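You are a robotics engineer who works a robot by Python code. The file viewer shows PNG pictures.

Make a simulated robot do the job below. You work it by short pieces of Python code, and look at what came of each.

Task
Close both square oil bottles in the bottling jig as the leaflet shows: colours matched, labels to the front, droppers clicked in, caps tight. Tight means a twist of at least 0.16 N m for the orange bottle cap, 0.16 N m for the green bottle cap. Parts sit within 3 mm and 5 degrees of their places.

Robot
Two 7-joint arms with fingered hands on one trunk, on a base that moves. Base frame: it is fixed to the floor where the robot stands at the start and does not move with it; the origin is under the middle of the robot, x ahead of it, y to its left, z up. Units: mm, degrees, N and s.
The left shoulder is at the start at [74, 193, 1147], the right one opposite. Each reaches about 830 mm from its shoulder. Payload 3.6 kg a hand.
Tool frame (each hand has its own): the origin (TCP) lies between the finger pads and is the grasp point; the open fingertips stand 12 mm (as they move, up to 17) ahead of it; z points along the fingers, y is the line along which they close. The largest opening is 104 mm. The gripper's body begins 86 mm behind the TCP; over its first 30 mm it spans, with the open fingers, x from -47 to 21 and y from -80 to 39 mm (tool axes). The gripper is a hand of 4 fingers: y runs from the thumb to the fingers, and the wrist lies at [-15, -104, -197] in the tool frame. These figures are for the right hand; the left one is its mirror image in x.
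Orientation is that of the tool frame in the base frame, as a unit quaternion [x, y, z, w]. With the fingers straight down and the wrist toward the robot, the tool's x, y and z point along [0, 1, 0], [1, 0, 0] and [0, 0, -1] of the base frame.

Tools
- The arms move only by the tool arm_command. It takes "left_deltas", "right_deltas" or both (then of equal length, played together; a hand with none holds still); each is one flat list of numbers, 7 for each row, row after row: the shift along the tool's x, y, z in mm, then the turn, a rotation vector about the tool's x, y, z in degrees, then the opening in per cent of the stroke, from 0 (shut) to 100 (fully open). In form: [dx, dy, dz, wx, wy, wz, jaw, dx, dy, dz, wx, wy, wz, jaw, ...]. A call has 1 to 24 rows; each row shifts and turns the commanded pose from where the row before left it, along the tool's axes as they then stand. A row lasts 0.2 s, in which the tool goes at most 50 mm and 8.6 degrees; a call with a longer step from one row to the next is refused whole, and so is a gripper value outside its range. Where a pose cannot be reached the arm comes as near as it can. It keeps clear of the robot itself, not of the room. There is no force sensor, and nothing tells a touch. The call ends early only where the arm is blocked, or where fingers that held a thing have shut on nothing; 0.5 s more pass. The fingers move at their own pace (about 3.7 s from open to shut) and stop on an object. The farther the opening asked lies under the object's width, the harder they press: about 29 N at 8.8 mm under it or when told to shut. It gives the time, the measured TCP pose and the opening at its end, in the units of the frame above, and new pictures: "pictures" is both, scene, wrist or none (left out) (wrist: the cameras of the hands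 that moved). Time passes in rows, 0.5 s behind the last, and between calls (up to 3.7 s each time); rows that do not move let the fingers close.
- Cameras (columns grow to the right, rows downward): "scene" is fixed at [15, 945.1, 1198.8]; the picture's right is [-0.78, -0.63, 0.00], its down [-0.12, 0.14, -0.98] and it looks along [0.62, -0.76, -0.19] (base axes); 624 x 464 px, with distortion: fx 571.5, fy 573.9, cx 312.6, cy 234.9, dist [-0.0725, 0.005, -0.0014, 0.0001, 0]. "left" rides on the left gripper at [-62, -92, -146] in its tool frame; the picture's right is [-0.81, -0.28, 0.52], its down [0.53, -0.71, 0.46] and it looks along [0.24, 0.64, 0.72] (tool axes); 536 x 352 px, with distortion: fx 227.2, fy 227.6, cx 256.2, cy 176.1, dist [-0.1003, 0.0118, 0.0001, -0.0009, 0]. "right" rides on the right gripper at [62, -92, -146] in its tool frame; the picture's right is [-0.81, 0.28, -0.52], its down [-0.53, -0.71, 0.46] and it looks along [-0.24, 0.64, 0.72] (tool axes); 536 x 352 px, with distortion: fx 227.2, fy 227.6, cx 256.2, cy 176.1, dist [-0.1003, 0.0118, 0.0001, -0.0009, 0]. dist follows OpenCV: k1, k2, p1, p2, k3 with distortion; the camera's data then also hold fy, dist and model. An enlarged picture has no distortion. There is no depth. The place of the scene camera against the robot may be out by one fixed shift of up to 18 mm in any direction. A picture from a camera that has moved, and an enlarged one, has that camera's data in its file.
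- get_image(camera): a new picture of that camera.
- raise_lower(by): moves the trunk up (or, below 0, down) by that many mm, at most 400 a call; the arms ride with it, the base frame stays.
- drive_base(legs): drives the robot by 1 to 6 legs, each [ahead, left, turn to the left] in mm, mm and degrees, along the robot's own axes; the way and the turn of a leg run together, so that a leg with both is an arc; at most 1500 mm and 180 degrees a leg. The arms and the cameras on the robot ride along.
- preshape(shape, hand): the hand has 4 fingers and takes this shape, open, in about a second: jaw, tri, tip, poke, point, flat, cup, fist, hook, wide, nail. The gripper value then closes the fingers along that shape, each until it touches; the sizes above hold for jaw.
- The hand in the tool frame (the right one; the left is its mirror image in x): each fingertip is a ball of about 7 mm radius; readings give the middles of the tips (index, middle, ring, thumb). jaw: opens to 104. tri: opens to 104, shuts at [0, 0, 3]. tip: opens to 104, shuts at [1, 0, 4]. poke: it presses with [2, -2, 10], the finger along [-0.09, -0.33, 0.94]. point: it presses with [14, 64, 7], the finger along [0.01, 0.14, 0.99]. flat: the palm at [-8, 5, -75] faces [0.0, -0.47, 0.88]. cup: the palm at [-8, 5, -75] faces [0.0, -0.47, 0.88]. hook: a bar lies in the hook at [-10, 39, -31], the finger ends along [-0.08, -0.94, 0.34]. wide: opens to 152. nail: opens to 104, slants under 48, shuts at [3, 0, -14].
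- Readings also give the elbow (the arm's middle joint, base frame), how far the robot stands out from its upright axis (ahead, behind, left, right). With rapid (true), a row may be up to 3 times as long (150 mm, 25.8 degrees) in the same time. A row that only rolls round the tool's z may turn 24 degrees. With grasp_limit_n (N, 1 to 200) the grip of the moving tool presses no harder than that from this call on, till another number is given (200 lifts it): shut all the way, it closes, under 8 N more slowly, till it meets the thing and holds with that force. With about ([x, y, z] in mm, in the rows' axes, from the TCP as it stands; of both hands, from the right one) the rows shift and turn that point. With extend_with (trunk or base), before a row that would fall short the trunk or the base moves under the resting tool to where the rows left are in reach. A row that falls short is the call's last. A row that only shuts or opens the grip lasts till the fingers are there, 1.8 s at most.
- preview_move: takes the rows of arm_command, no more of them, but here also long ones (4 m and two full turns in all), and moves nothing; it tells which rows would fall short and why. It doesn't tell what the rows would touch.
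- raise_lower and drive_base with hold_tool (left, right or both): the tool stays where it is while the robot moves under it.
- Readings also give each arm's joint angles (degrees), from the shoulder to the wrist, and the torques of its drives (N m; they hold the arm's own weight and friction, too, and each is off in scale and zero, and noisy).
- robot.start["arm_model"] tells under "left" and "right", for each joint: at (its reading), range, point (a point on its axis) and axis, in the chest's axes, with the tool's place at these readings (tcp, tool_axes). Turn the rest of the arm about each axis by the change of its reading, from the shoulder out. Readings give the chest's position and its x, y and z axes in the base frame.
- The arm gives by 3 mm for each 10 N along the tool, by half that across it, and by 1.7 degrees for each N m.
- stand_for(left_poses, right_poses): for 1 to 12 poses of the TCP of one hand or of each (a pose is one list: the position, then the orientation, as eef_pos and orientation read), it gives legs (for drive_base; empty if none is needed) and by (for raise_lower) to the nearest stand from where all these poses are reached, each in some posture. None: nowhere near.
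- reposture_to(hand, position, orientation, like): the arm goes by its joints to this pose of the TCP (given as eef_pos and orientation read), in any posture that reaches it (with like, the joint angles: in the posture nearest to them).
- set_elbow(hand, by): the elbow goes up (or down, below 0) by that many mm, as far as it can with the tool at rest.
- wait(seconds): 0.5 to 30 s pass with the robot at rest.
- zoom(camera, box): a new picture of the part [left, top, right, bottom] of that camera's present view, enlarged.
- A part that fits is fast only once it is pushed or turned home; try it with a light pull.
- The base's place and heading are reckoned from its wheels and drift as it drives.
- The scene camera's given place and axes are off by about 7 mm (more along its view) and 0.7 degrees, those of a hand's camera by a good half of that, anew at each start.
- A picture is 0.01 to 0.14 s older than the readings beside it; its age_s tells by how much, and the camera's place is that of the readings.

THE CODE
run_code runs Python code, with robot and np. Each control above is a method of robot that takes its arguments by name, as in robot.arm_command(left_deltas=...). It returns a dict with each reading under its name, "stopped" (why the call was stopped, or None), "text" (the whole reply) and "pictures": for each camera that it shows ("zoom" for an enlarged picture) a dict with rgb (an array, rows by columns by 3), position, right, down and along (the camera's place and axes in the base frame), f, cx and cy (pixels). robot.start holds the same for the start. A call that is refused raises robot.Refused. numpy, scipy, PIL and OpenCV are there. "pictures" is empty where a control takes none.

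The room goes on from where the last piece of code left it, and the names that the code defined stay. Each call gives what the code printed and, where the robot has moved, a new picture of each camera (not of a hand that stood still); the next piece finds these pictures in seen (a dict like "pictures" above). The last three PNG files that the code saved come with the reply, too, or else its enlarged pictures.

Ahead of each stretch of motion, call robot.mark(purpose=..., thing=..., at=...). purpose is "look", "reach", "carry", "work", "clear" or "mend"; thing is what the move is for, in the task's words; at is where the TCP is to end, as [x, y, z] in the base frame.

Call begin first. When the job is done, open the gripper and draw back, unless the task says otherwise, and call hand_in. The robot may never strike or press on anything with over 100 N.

Request:
begin()

```text
The code runs in /workdir/runs/start0.
t: 0.0
left_eef_pos: [310.5, 386.4, 1179.7]
left_orientation: [0.707, 0.707, 0.001, -0.001]
left_gripper_width: 103.6
left_shape: jaw
left_fingertips: [[-6.5, 58.1, 3.2], [10.9, 59.6, 4.2], [28.1, 59.9, -0.1], [-0.1, -58.7, 1.5]]
left_joint angles: [13.0, 83.7, 77.7, 123.2, 100.3, -111.9, 29.3]
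left_joint torques: [2.58, 9.94, 2.76, -1.8, -0.16, 0.58, 0.06]
left_elbow: [79.7, 507.5, 1140.8]
right_eef_pos: [355.7, 4.8, 1143.0]
right_orientation: [0.708, 0.707, 0.0, 0.0]
right_gripper_width: 103.8
right_shape: jaw
right_fingertips: [[5.9, 58.5, 1.9], [-11.1, 58.9, 3.3], [-28.4, 59.8, 0.0], [0.1, -59.1, 2.2]]
right_joint angles: [140.3, 19.0, -64.5, 127.3, -90.8, 115.2, -75.4]
right_joint torques: [10.52, 0.84, 5.07, -1.91, -0.51, 0.19, -0.09]
right_elbow: [355.5, -269.9, 1263.0]
trunk travel left (down, up): [-380.0, 156.0]
robot x, y, heading: [0.3, -1.5, -0.3]
stands out: [431.0, 264.0, 570.0, 340.0]
chest position: [57.4, -0.7, 1157.0]
chest axes: [[0.8683, 0.0, -0.4961], [0.0, 1.0, 0.0], [0.4961, 0.0, 0.8683]]
at 0 s; pictures: scene, right, left
```

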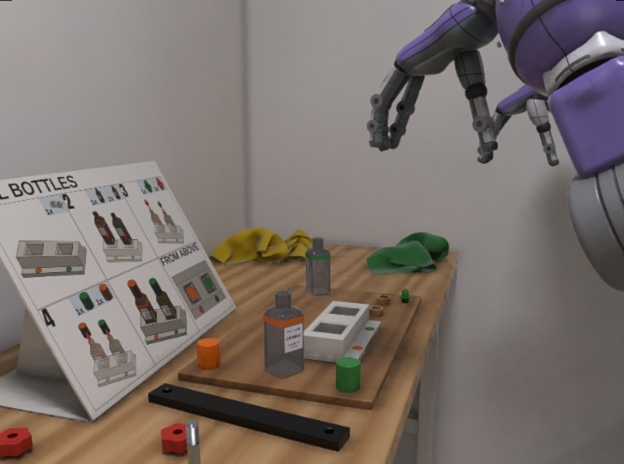

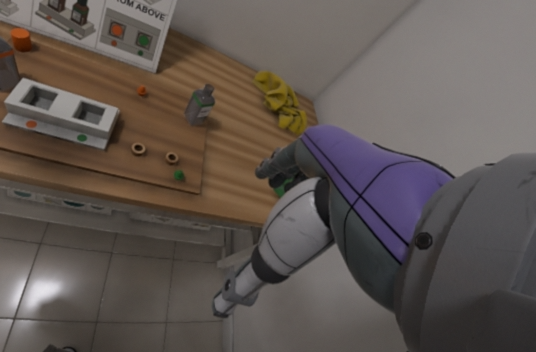

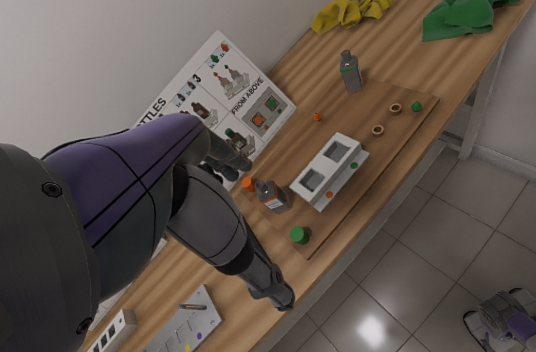

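```python
from PIL import Image
import json
def sv(p,name,s=1):
    im=Image.fromarray(p['rgb'])
    if s!=1: im=im.resize((int(im.width*s),int(im.height*s)),Image.LANCZOS)
    im.save(name)
print({k:v for k,v in robot.start.items() if k not in('pictures','text')})
for k,p in robot.start['pictures'].items(): print(k,{a:b for a,b in p.items() if a!='rgb'})
z=robot.zoom(camera='scene',box=[0,150,240,420]); print(z['pictures']['zoom']['rgb'].shape,z['text']); sv(z['pictures']['zoom'],'a.png')
z=robot.zoom(camera='scene',box=[0,160,130,290]); sv(z['pictures']['zoom'],'b.png')
z=robot.zoom(camera='scene',box=[180,220,440,415]); sv(z['pictures']['zoom'],'c.png')
```

```text
{'stopped': None, 't': 0.0, 'left_eef_pos': [310.5, 386.4, 1179.7], 'left_orientation': [0.707, 0.707, 0.001, -0.001], 'left_gripper_width': 103.6, 'left_shape': 'jaw', 'left_fingertips': [[-6.5, 58.1, 3.2], [10.9, 59.6, 4.2], [28.1, 59.9, -0.1], [-0.1, -58.7, 1.5]], 'left_joint angles': [13.0, 83.7, 77.7, 123.2, 100.3, -111.9, 29.3], 'left_joint torques': [2.58, 9.94, 2.76, -1.8, -0.16, 0.58, 0.06], 'left_elbow': [79.7, 507.5, 1140.8], 'right_eef_pos': [355.7, 4.8, 1143.0], 'right_orientation': [0.708, 0.707, 0.0, 0.0], 'right_gripper_width': 103.8, 'right_shape': 'jaw', 'right_fingertips': [[5.9, 58.5, 1.9], [-11.1, 58.9, 3.3], [-28.4, 59.8, 0.0], [0.1, -59.1, 2.2]], 'right_joint angles': [140.3, 19.0, -64.5, 127.3, -90.8, 115.2, -75.4], 'right_joint torques': [10.52, 0.84, 5.07, -1.91, -0.51, 0.19, -0.09], 'right_elbow': [355.5, -269.9, 1263.0], 'trunk travel left (down, up)': [-380.0, 156.0], 'robot x, y, heading': [0.3, -1.5, -0.3], 'stands out': [431.0, 264.0, 570.0, 340.0], 'chest position': [57.4, -0.7, 1157.0], 'chest axes': [[0.8683, 0.0, -0.4961], [0.0, 1.0, 0.0], [0.4961, 0.0, 0.8683]], 'arm_model':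 {'left': {'at': [13.04, 83.69, 77.71, 123.16, 100.34, -111.91, 29.26], 'range': [[-66.0, 170.0], [-23.0, 147.0], [-147.0, 147.0], [2.0, 144.0], [-164.0, 164.0], [-115.0, 115.0], [-172.0, 172.0]], 'point': [[20.0, 124.6, 0.0], [20.0, 192.6, 0.0], [22.3, 285.6, -10.0], [27.4, 505.8, -4.4], [25.6, 490.0, 90.9], [21.0, 401.2, 265.4], [71.6, 401.1, 243.7]], 'axis': [[0.0, -1.0, 0.0], [0.9742, 0.0, 0.2257], [-0.0248, -0.9939, 0.1071], [0.9996, -0.0234, 0.0145], [0.0235, 0.4537, -0.8908], [-0.1935, -0.8722, -0.4493], [-0.9187, 0.0004, 0.3949]], 'slides': [False, False, False, False, False, False, False], 'tcp': [209.6, 386.1, 145.9], 'tool_axes': [[0.0006, 1.0, 0.0003], [0.8683, -0.0006, 0.4961], [0.4961, 0.0, -0.8683]]}, 'right': {'at': [140.29, 19.03, -64.5, 127.31, -90.83, 115.16, -75.37], 'range': [[-66.0, 170.0], [-23.0, 147.0], [-147.0, 147.0], [2.0, 144.0], [-164.0, 164.0], [-115.0, 115.0], [-172.0, 172.0]], 'point': [[20.0, -124.6, 0.0], [20.0, -192.6, 0.0], [76.5, -223.1, 68.1], [204.3, -269.5, 241.5], [171.5, -181.2, 263.4], [77.5, -9.6, 255.2], [128.1, -9.6, 233.5]], 'axis': [[0.0, -1.0, 0.0], [0.7692, 0.0, -0.639], [0.604, -0.3261, 0.7272], [-0.784, -0.407, 0.4687], [-0.4799, 0.8763, -0.0419], [-0.3823, -0.2518, -0.8891], [0.9188, -0.0009, -0.3948]], 'slides': [False, False, False, False, False, False, False], 'tcp': [266.1, 5.2, 135.7], 'tool_axes': [[0.0012, 1.0, 0.0003], [0.8682, -0.0012, 0.4962], [0.4962, -0.0003, -0.8682]]}}}
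scene {'position': array([  15. ,  945.1, 1198.8]), 'right': array([-0.7758, -0.631 ,  0.    ]), 'down': array([-0.1179,  0.145 , -0.9824]), 'along': array([ 0.6199, -0.7621, -0.1869]), 'f': 571.5, 'cx': 312.6, 'cy': 234.9, 'fy': 573.9, 'dist': array([-0.0725,  0.005 , -0.0014,  0.0001,  0.    ]), 'model': 'radial', 'age_s': 0.115}
right {'position': array([ 262.9,   66.6, 1290.7]), 'right': array([ 0.2728, -0.8105,  0.5184]), 'down': array([-0.7143, -0.5316, -0.4551]), 'along': array([ 0.6444, -0.2461, -0.724 ]), 'f': 227.2, 'cx': 256.2, 'cy': 176.1, 'fy': 227.6, 'dist': array([-1.003e-01,  1.180e-02,  1.000e-04, -9.000e-04,  0.000e+00]), 'model': 'radial', 'age_s': 0.049}
left {'position': array([ 219. ,  323.6, 1325.3]), 'right': array([-0.2777, -0.8094, -0.5174]), 'down': array([-0.7127,  0.5347, -0.454 ]), 'along': array([ 0.6441,  0.2427, -0.7254]), 'f': 227.2, 'cx': 256.2, 'cy': 176.1, 'fy': 227.6, 'dist': array([-1.003e-01,  1.180e-02,  1.000e-04, -9.000e-04,  0.000e+00]), 'model': 'radial', 'age_s': 0.027}
(458, 624, 3) 1.66 times; it has an f, cx and cy of its own
at 0 s; pictures: a.png, b.png, c.png
```

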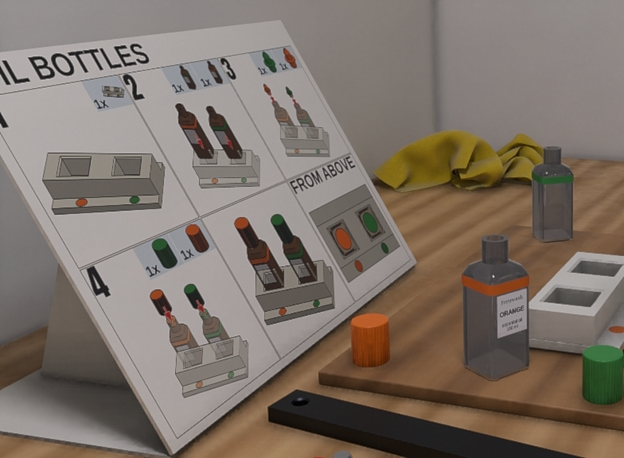

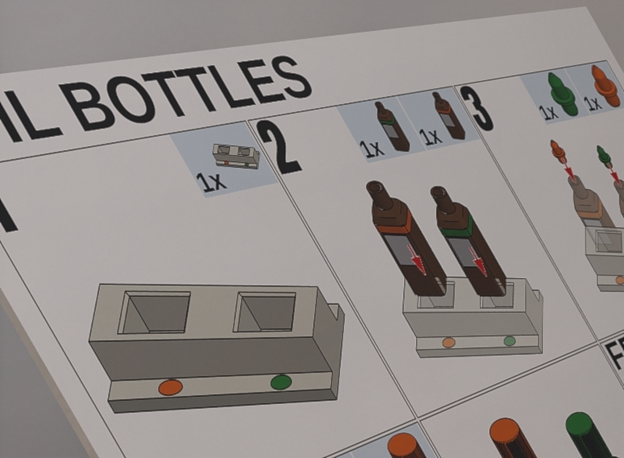

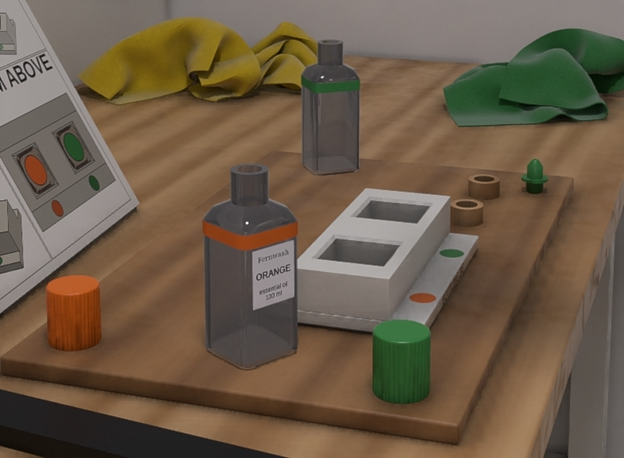

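```python
def Z(cam,box,name=None):
    z=robot.zoom(camera=cam,box=box)['pictures']['zoom']
    if name: sv(z,name)
    return z
z=Z('scene',[115,170,205,255],'a.png')
z=Z('scene',[50,270,180,400],'b.png')
z=Z('scene',[350,275,430,335],'c.png')
print({a:b for a,b in z.items() if a!='rgb'})
```

```text
{'position': array([  15. ,  945.1, 1198.8]), 'right': array([-0.7758, -0.631 ,  0.    ]), 'down': array([-0.1179,  0.145 , -0.9824]), 'along': array([ 0.6199, -0.7621, -0.1869]), 'f': 4343.4, 'cx': -279.0, 'cy': -303.8, 'age_s': 0.115}
at 0 s; pictures: a.png, b.png, c.png
```

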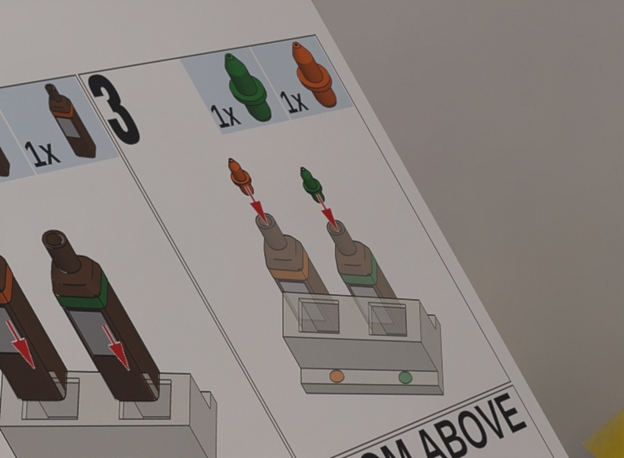

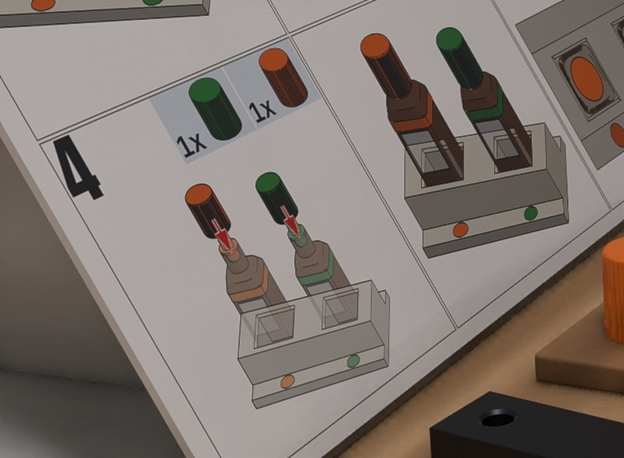

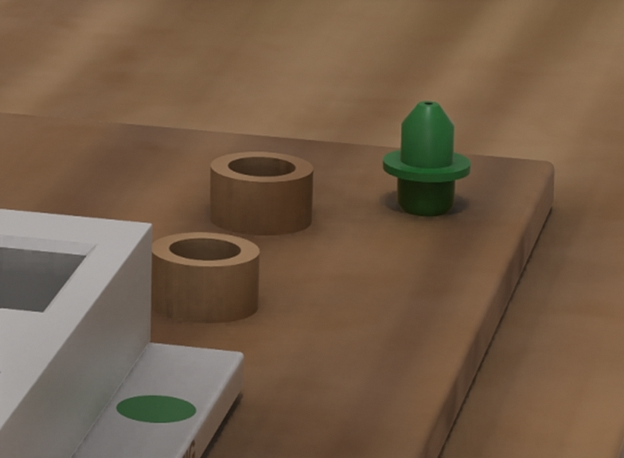

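```python
z=Z('right',[110,70,240,200],'a.png')
z=Z('right',[0,0,180,160],'b.png')
z=Z('left',[230,40,440,250],'c.png')
print({a:b for a,b in z.items() if a!='rgb'},z['rgb'].shape)
```

```text
{'position': array([ 219. ,  323.6, 1325.3]), 'right': array([-0.2777, -0.8094, -0.5174]), 'down': array([-0.7127,  0.5347, -0.454 ]), 'along': array([ 0.6441,  0.2427, -0.7254]), 'f': 341.7, 'cx': 132.6, 'cy': 229.9, 'age_s': 0.027} (351, 536, 3)
at 0 s; pictures: a.png, b.png, c.png
```

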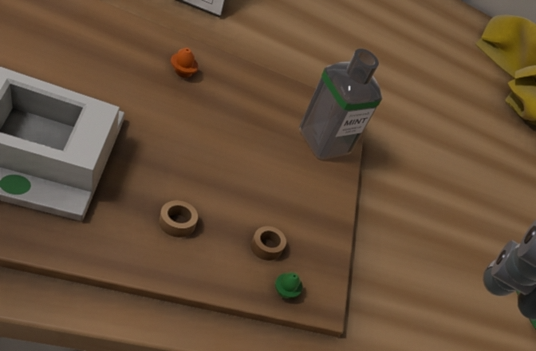

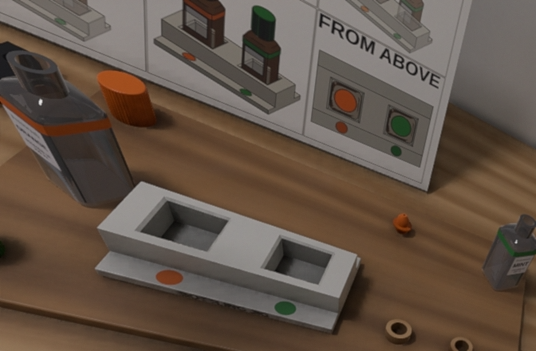

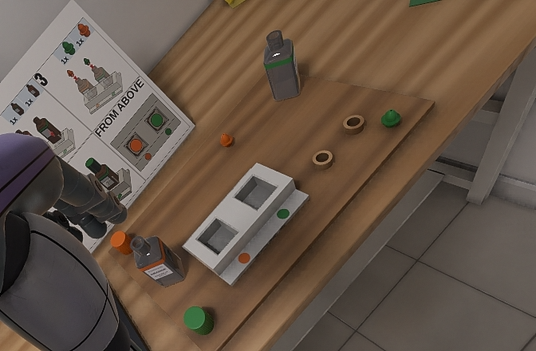

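```python
import cv2
from scipy.spatial.transform import Rotation as R
from scipy.optimize import least_squares
from PIL import ImageDraw
np.set_printoptions(precision=2,suppress=True,linewidth=160)
def camR(p):
    M=np.array([p['right'],p['down'],p['along']],float)
    u,s,vt=np.linalg.svd(M); return u@vt
def proj(p,X):
    X=np.atleast_2d(np.array(X,float)); c=(X-p['position'])@camR(p).T
    x=c[:,0]/c[:,2]; y=c[:,1]/c[:,2]
    if 'dist' in p and p['dist'] is not None:
        k1,k2,p1,p2,k3=p['dist']; r2=x*x+y*y; g=1+k1*r2+k2*r2*r2+k3*r2**3
        x,y=x*g+2*p1*x*y+p2*(r2+2*x*x), y*g+p1*(r2+2*y*y)+2*p2*x*y
    return np.stack([p['f']*x+p['cx'],p.get('fy',p['f'])*y+p['cy']],1)
def ray(p,uv):
    u,v=uv
    if 'dist' in p and p['dist'] is not None:
        K=np.array([[p['f'],0,p['cx']],[0,p.get('fy',p['f']),p['cy']],[0,0,1]])
        x,y=cv2.undistortPointsIter(np.array([[[u,v]]],float),K,np.array(p['dist']),None,None,(3,100,1e-9))[0,0]
    else: x=(u-p['cx'])/p['f']; y=(v-p['cy'])/p.get('fy',p['f'])
    d=camR(p).T@np.array([x,y,1.]); return np.array(p['position'],float),d/np.linalg.norm(d)
def onz(p,uv,z):
    o,d=ray(p,uv); return o+d*(z-o[2])/d[2]
def tri(*obs):
    A=np.zeros((3,3));b=np.zeros(3);rs=[]
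    for p,uv in obs:
        o,d=ray(p,uv);M=np.eye(3)-np.outer(d,d);A+=M;b+=M@o;rs.append((o,M))
    X=np.linalg.solve(A,b); return X,np.array([np.linalg.norm(M@(X-o)) for o,M in rs])
def grid(p,name,s=2,step=50,pts=None,lines=None,gain=1.0):
    rgb=np.clip(p['rgb'].astype(float)*gain,0,255).astype(np.uint8)
    im=Image.fromarray(rgb); im=im.resize((im.width*s,im.height*s),Image.BICUBIC)
    d=ImageDraw.Draw(im)
    T=lambda a:(a+0.5)*s-0.5
    if step:
      for x in range(0,p['rgb'].shape[1],step):
        d.line([(T(x),0),(T(x),8)],fill=(255,255,0)); d.text((T(x)+2,8),str(x),fill=(255,255,0))
        for y in range(0,p['rgb'].shape[0],step):
            d.line([(T(x)-2,T(y)),(T(x)+2,T(y))],fill=(255,255,0)); d.line([(T(x),T(y)-2),(T(x),T(y)+2)],fill=(255,255,0))
      for y in range(0,p['rgb'].shape[0],step): d.text((8,T(y)-4),str(y),fill=(255,255,0))
    if pts is not None:
        for u,v in proj(p,pts): d.ellipse([T(u)-2,T(v)-2,T(u)+2,T(v)+2],outline=(0,255,255))
    if lines is not None:
        for L in lines:
            d.line([(T(u),T(v)) for u,v in proj(p,L)],fill=(0,255,255))
    if name: im.save(name)
    return im
S0={k:v for k,v in robot.start['pictures'].items()}
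def ZP(cam,X,h,base=None):
    base=base or robot.get_image(camera=cam)['pictures'][cam]
    u,v=proj(base,X)[0]; H,W=base['rgb'].shape[:2]; w=h*W/H
    u=np.clip(u,w,W-w); v=np.clip(v,h,H-h)
    return robot.zoom(camera=cam,box=[int(round(a)) for a in (u-w,v-h,u+w,v+h)])['pictures']['zoom']
print(tri((S0['scene'],(357,348)),(S0['left'],(329,195)),(S0['right'],(31,124))))
print(tri((S0['scene'],(369,329)),(S0['left'],(354,165)),(S0['right'],(82,138))))
J=tri((S0['scene'],(338,320)),(S0['left'],(324,165)),(S0['right'],(64,105)))[0];print(J)
js=ZP('scene',J-[0,0,10],42); jl=ZP('left',J-[0,0,10],42); jr=ZP('right',J-[0,0,10],44)
grid(js,'a.png');grid(jl,'b.png');grid(jr,'c.png')
```

```text
(array([439.22, 331.41, 899.4 ]), array([3.23, 6.24, 3.31]))
(array([468.15, 257.06, 899.11]), array([2.67, 6.2 , 3.7 ]))
[489.46 308.32 923.89]
at 0 s; pictures: a.png, b.png, c.png
```

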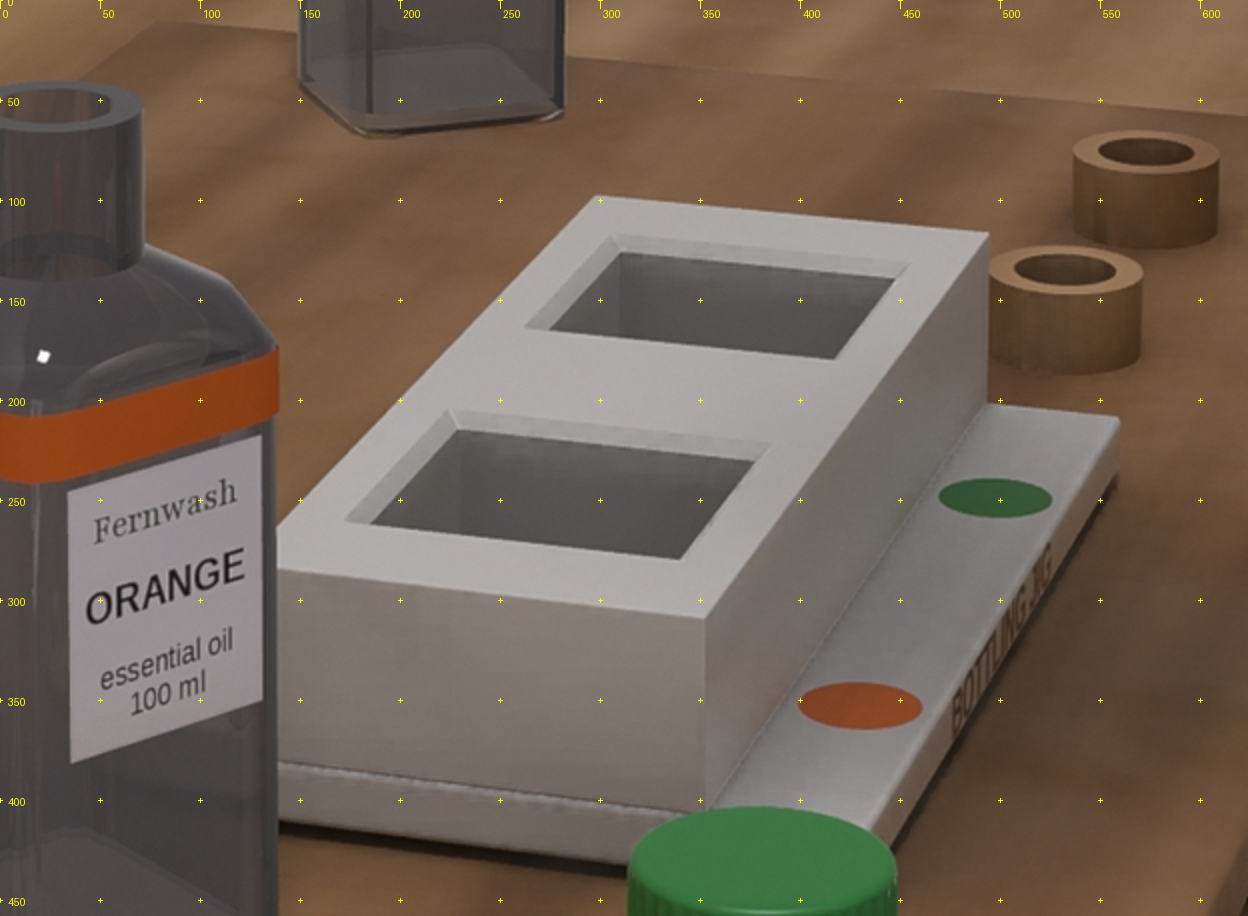

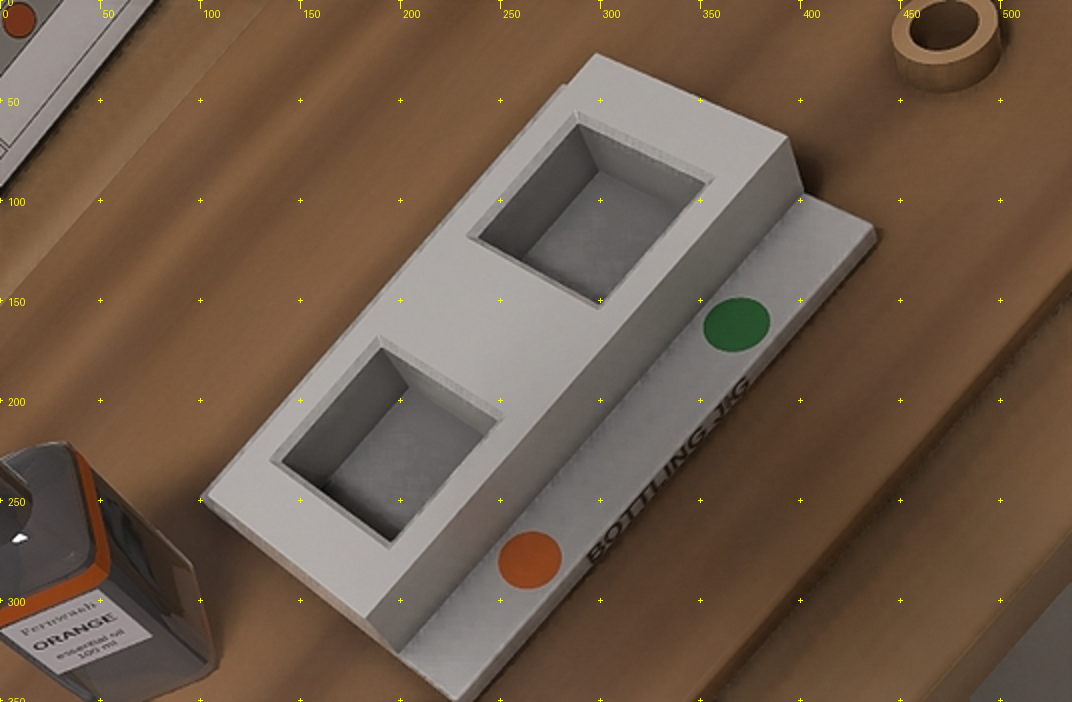

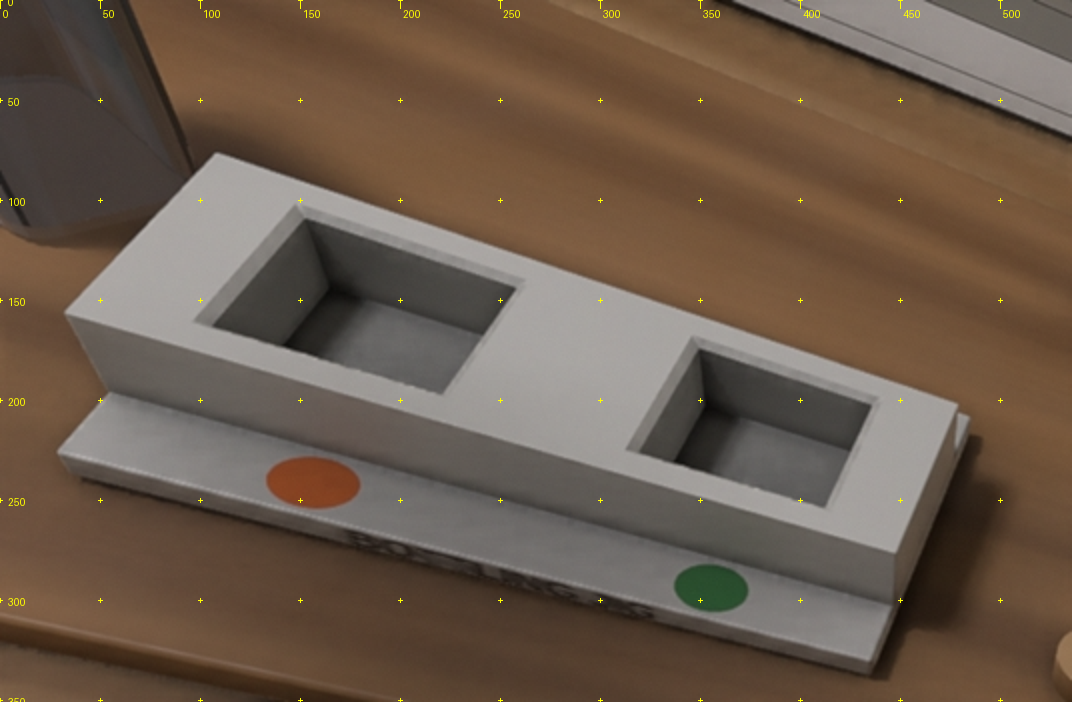

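```python
D=lambda x,y,s=2:((x+.5)/s-.5,(y+.5)/s-.5)
OBS={} # name -> list of (cam,pic,uv)
def add(cam,p,s=2,**kw):
    for k,v in kw.items(): OBS.setdefault(k,[]).append((cam,p,D(*v,s)))
add('scene',js,FL=(706,618),FR=(990,233),BR=(597,195),oFL=(681,560),oFR=(776,444),oBR=(451,408),oBL=(345,520),gFL=(835,360),gFR=(910,263),gBR=(613,233),gBL=(524,327),od=(860,706),gd=(995,497),bFR=(987,403),bFL=(706,812),r1=(1066,269),r2=(1146,151))
add('left',jl,FL=(366,618),FR=(787,135),BR=(597,53),BL=(208,496),oFL=(390,548),oFR=(503,419),oBR=(379,337),oBL=(271,460),gFL=(599,309),gFR=(713,180),gBR=(577,112),gBL=(467,236),od=(530,560),gd=(737,324),bFR=(803,191),bFL=(399,653))
add('right',jr,FL=(66,313),FR=(895,552),BR=(957,404),BL=(217,152),oFL=(194,321),oFR=(442,394),oBR=(526,281),oBL=(299,204),gFL=(626,449),gFR=(827,508),gBR=(879,398),gBL=(695,336),od=(313,482),gd=(711,588),bFR=(892,605),bFL=(109,392))
for k,v in OBS.items(): print(k,*tri(*[(p,uv) for c,p,uv in v if c!='scene'] if len(v)>2 else [(p,uv) for c,p,uv in v])) if len(v)>1 else 0
GB=tri((S0['left'],(349,70)),(S0['right'],(201,105)))[0];print(GB)
gs=ZP('scene',GB,40); gl=ZP('left',GB,30); gr=ZP('right',GB,30)
grid(gs,'a.png');grid(gl,'b.png');grid(gr,'c.png')
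```

```text
FL [439.2  373.89 918.89] [3.99 3.99]
FR [495.71 225.43 918.98] [4. 4.]
BR [550.62 246.51 919.38] [4.14 4.14]
oFL [452.34 360.19 919.63] [3.95 3.95]
oFR [468.24 320.04 918.73] [3.82 3.82]
oBR [509.37 334.96 919.06] [4.16 4.16]
oBL [493.84 375.87 919.48] [4.03 4.03]
gFL [480.76 285.83 919.3 ] [3.93 3.93]
gFR [496.63 245.32 918.5 ] [3.7 3.7]
gBR [536.79 260.17 920.05] [4.08 4.08]
gBL [522.48 301.49 918.84] [4.03 4.03]
od [443.75 333.52 893.57] [4.13 4.13]
gd [471.96 258.84 893.49] [4.12 4.12]
bFR [495.79 225.68 893.36] [4.16 4.16]
bFL [439.18 373.83 893.73] [4.38 4.38]
BL [494.83 395.46 919.2 ] [4.05 4.05]
[679.9  129.88 932.98]
at 0 s; pictures: a.png, b.png, c.png
```

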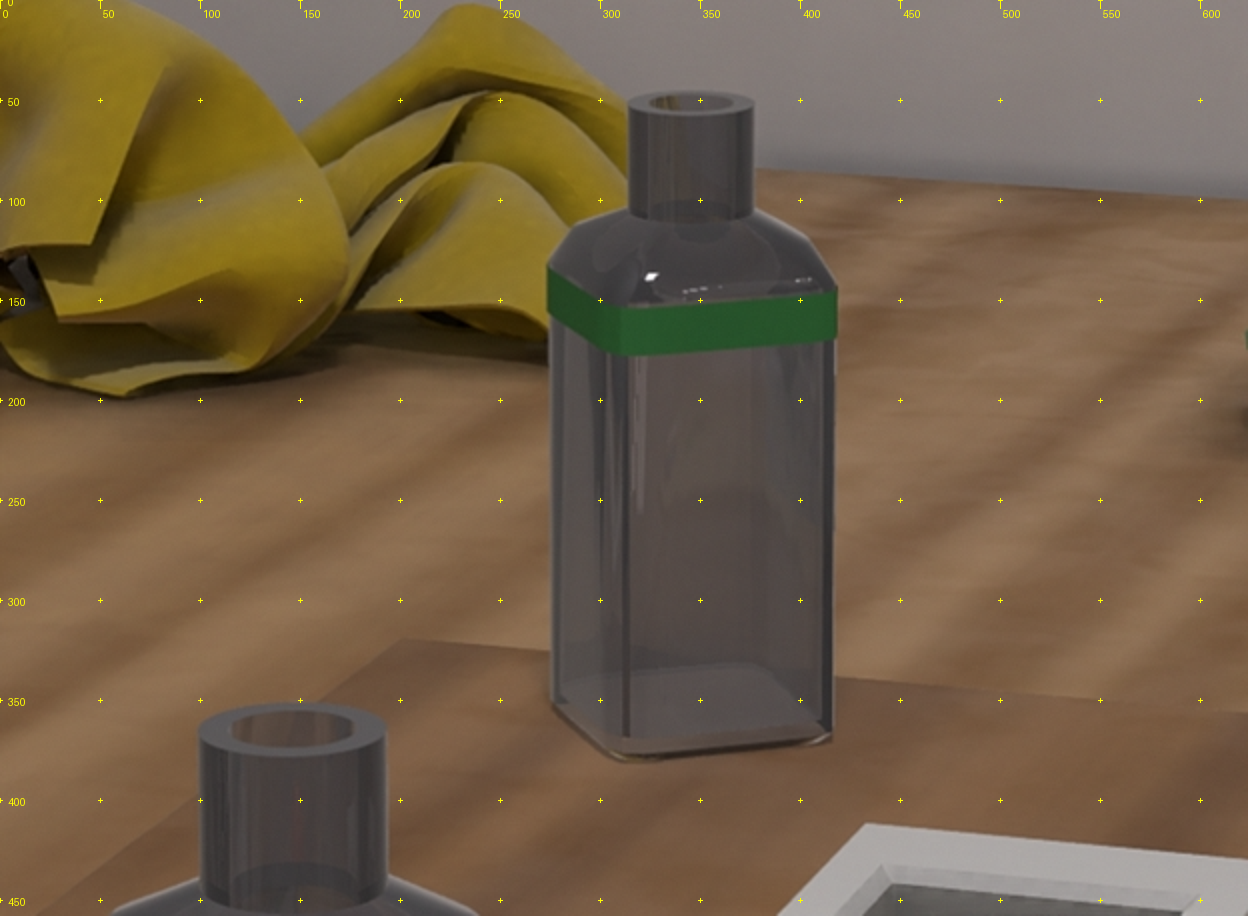

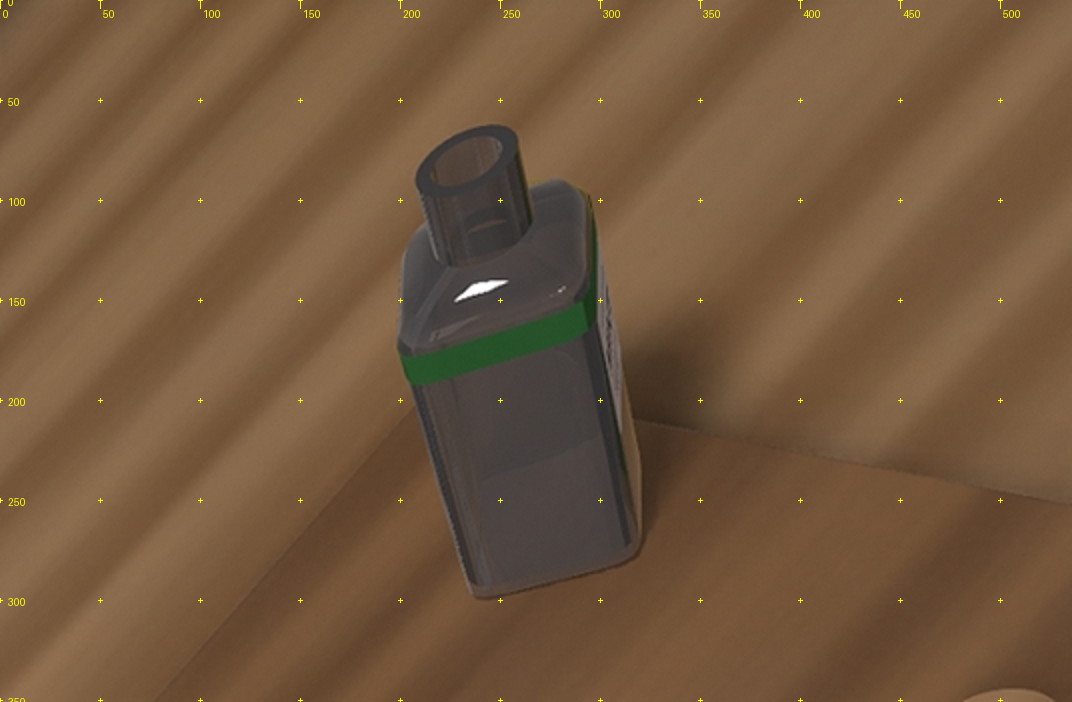

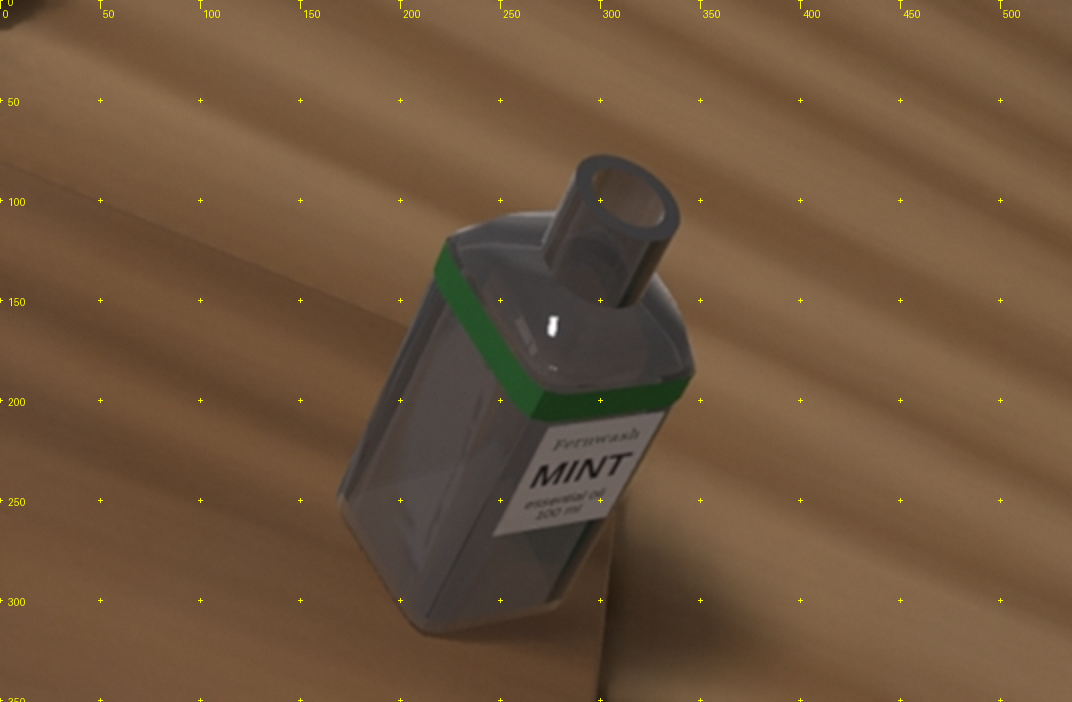

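```python
GD=tri((S0['left'],(400,113)),(S0['right'],(165,162)))[0];print(GD)
ds=ZP('scene',GD,39); dl=ZP('left',GD,30); dr=ZP('right',GD,30)
grid(ds,'a.png');grid(dl,'b.png');grid(dr,'c.png')
```

```text
[517.07 118.13 899.35]
at 0 s; pictures: a.png, b.png, c.png
```

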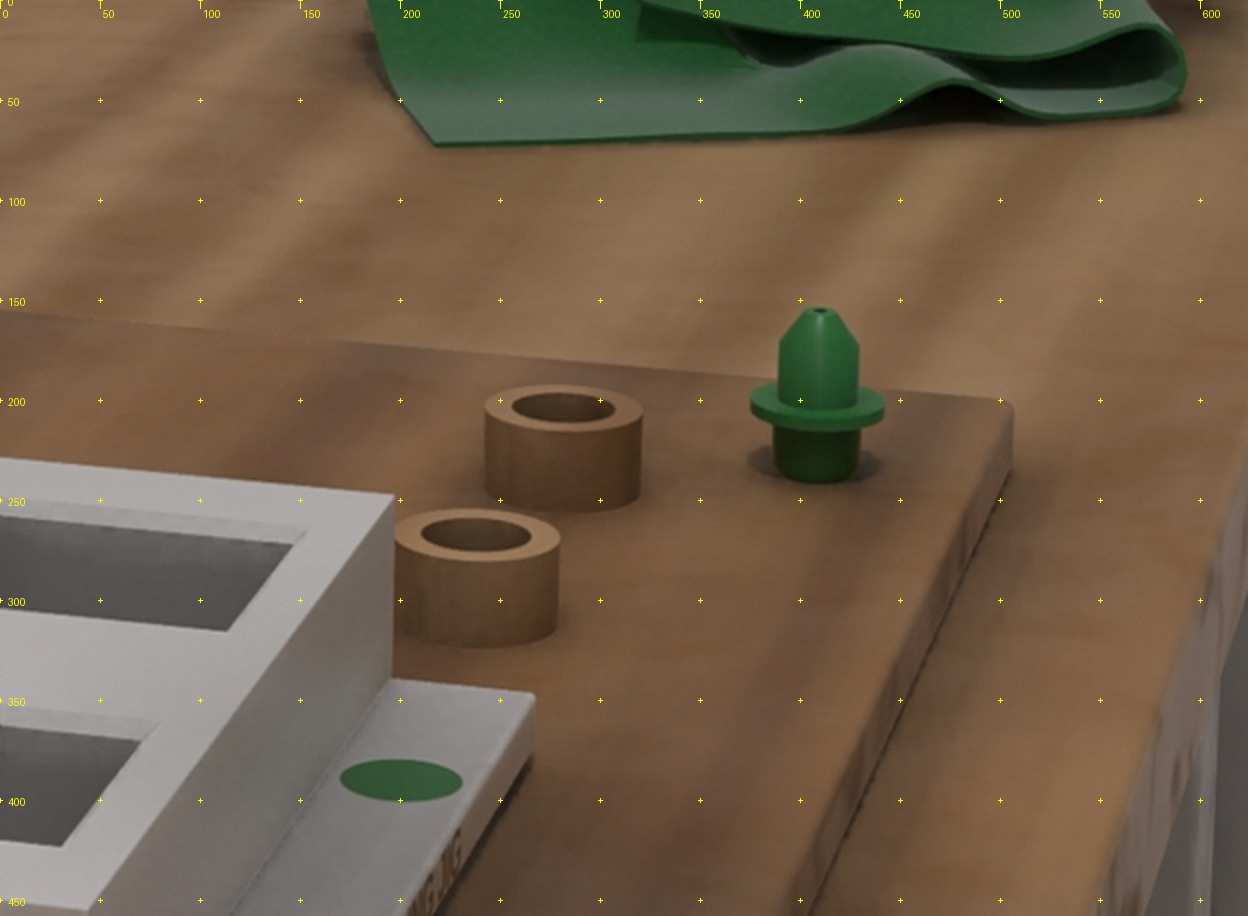

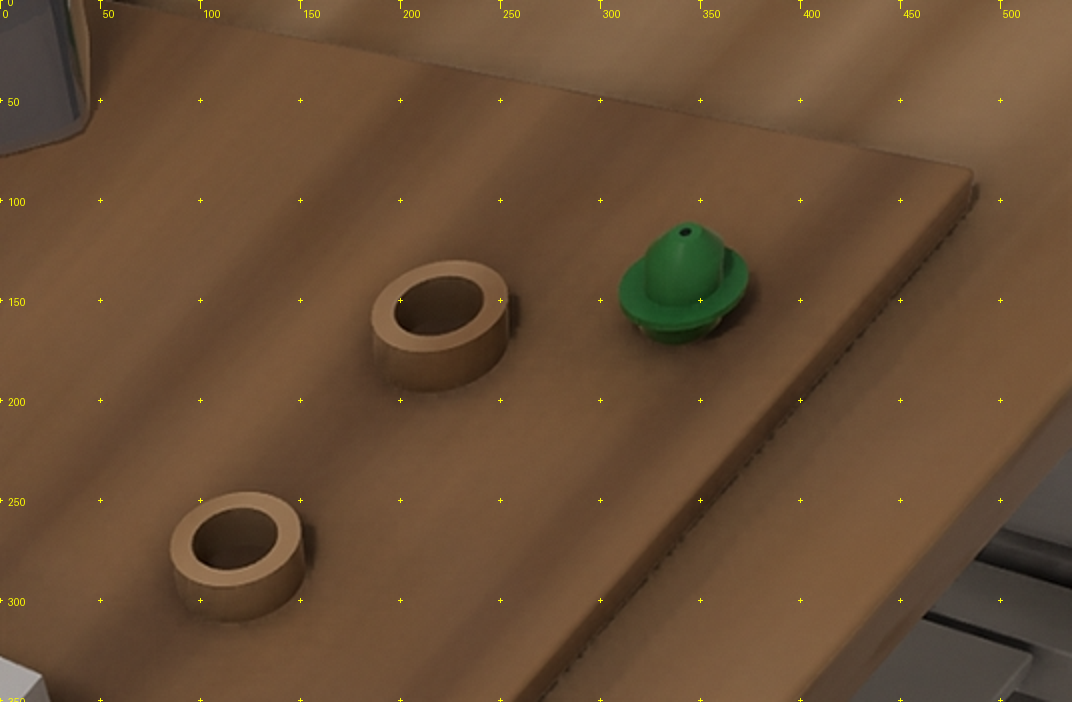

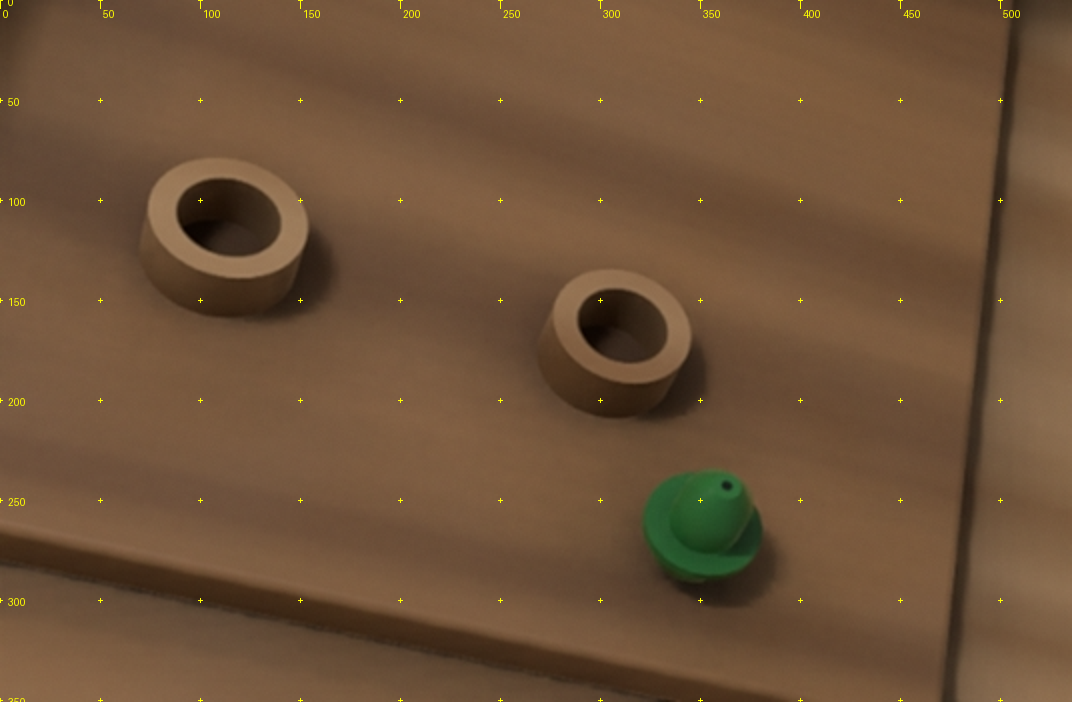

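```python
os_=Z('scene',[185,283,320,383]); ol=Z('left',[222,168,344,248]); or_=Z('right',[0,20,115,96])
grid(os_,'a.png');grid(ol,'b.png');grid(or_,'c.png')
```

```text
at 0 s; pictures: a.png, b.png, c.png
```

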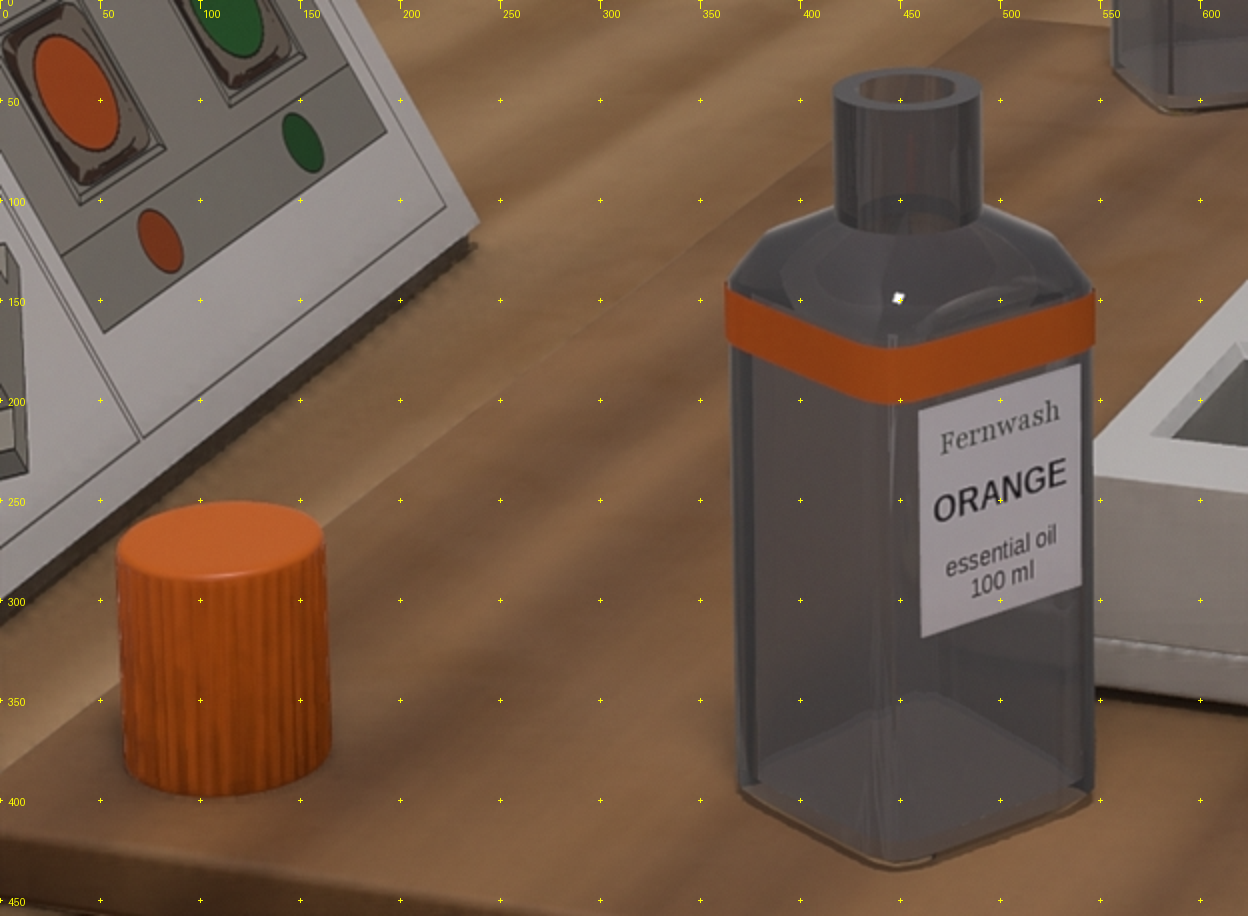

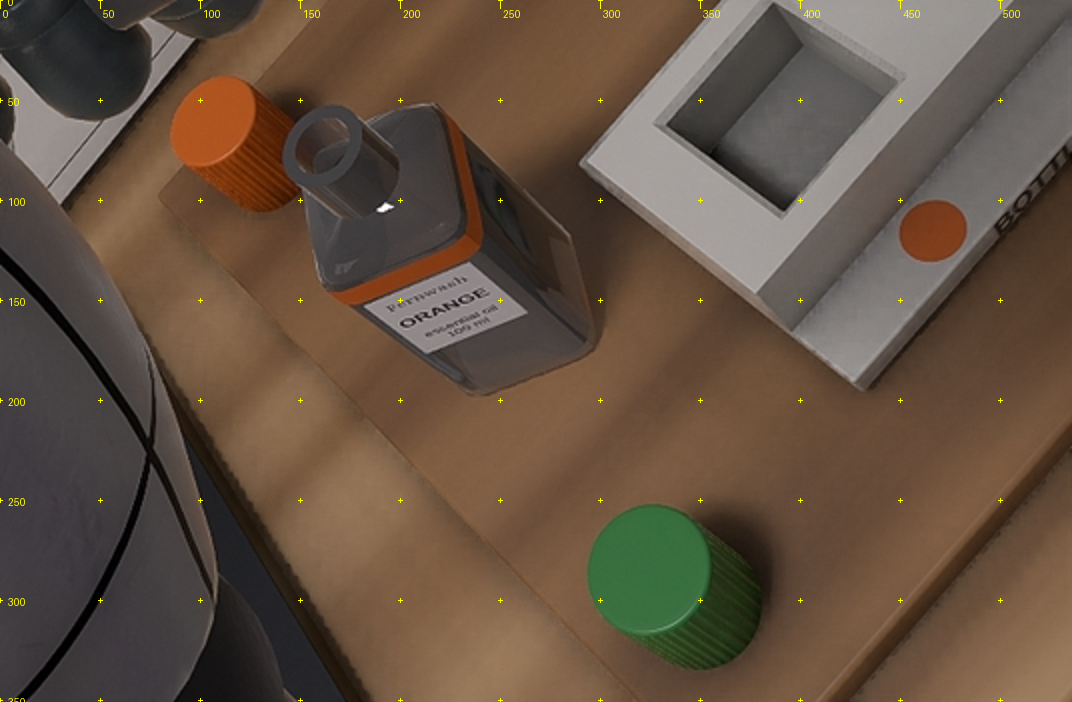

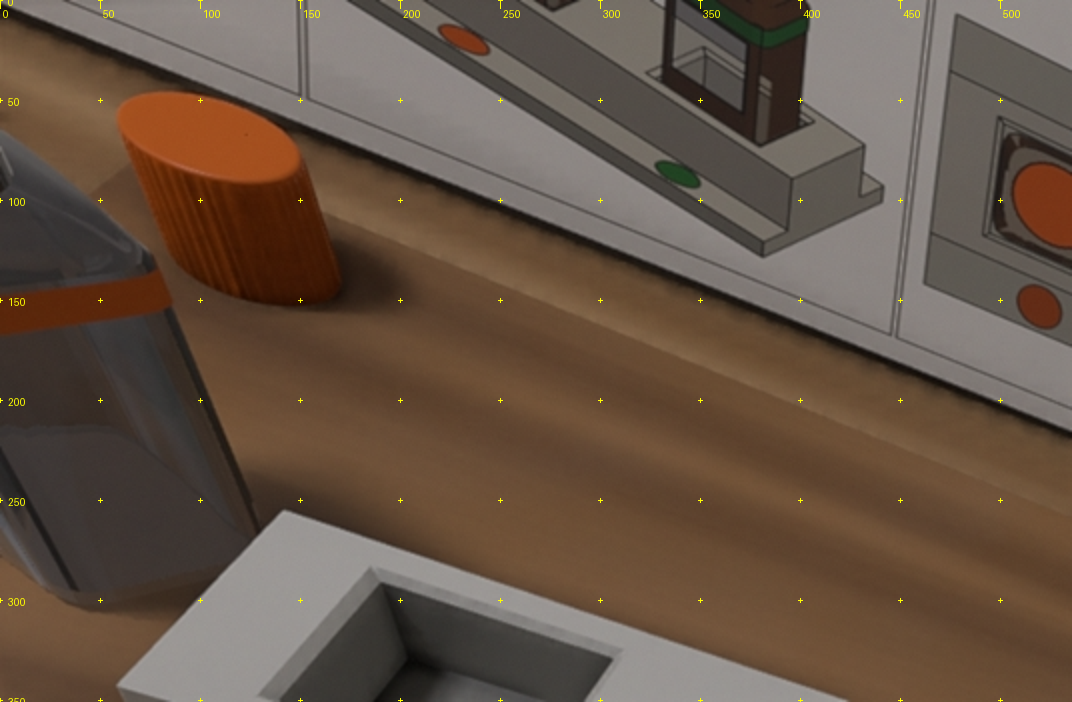

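```python
add('scene',gs,gN=(691,103)); add('left',gl,gN=(467,160.5)); add('right',gr,gN=(628,198))
add('scene',ds,gD=(820,310)); add('left',dl,gD=(685,232),r1=(235,538),r2=(439,305)); add('right',dr,gD=(727,485),r1=(228,217),r2=(622,326))
add('scene',os_,oN=(907,88),oC=(221,539),lTL=(919,410),lTR=(1080,363),lBL=(922,637),lBR=(1081,584),LF=(446,207))
add('left',ol,oN=(323,146),oC=(213,121),gC=(649,568),lTL=(365,305),lTR=(472,263),lBL=(427,353),lBR=(528,314))
add('right',or_,oC=(209,137))
OD=tri((S0['left'],(317,117)),(S0['right'],(142,91)))[0];print(OD)
cs=Z('scene',[305,340,400,410]); ol2=Z('left',[265,80,357,140]); or2=Z('right',[100,45,192,105])
grid(cs,'a.png');grid(ol2,'b.png');grid(or2,'c.png')
```

```text
[648.87 255.5  893.69]
at 0 s; pictures: a.png, b.png, c.png
```

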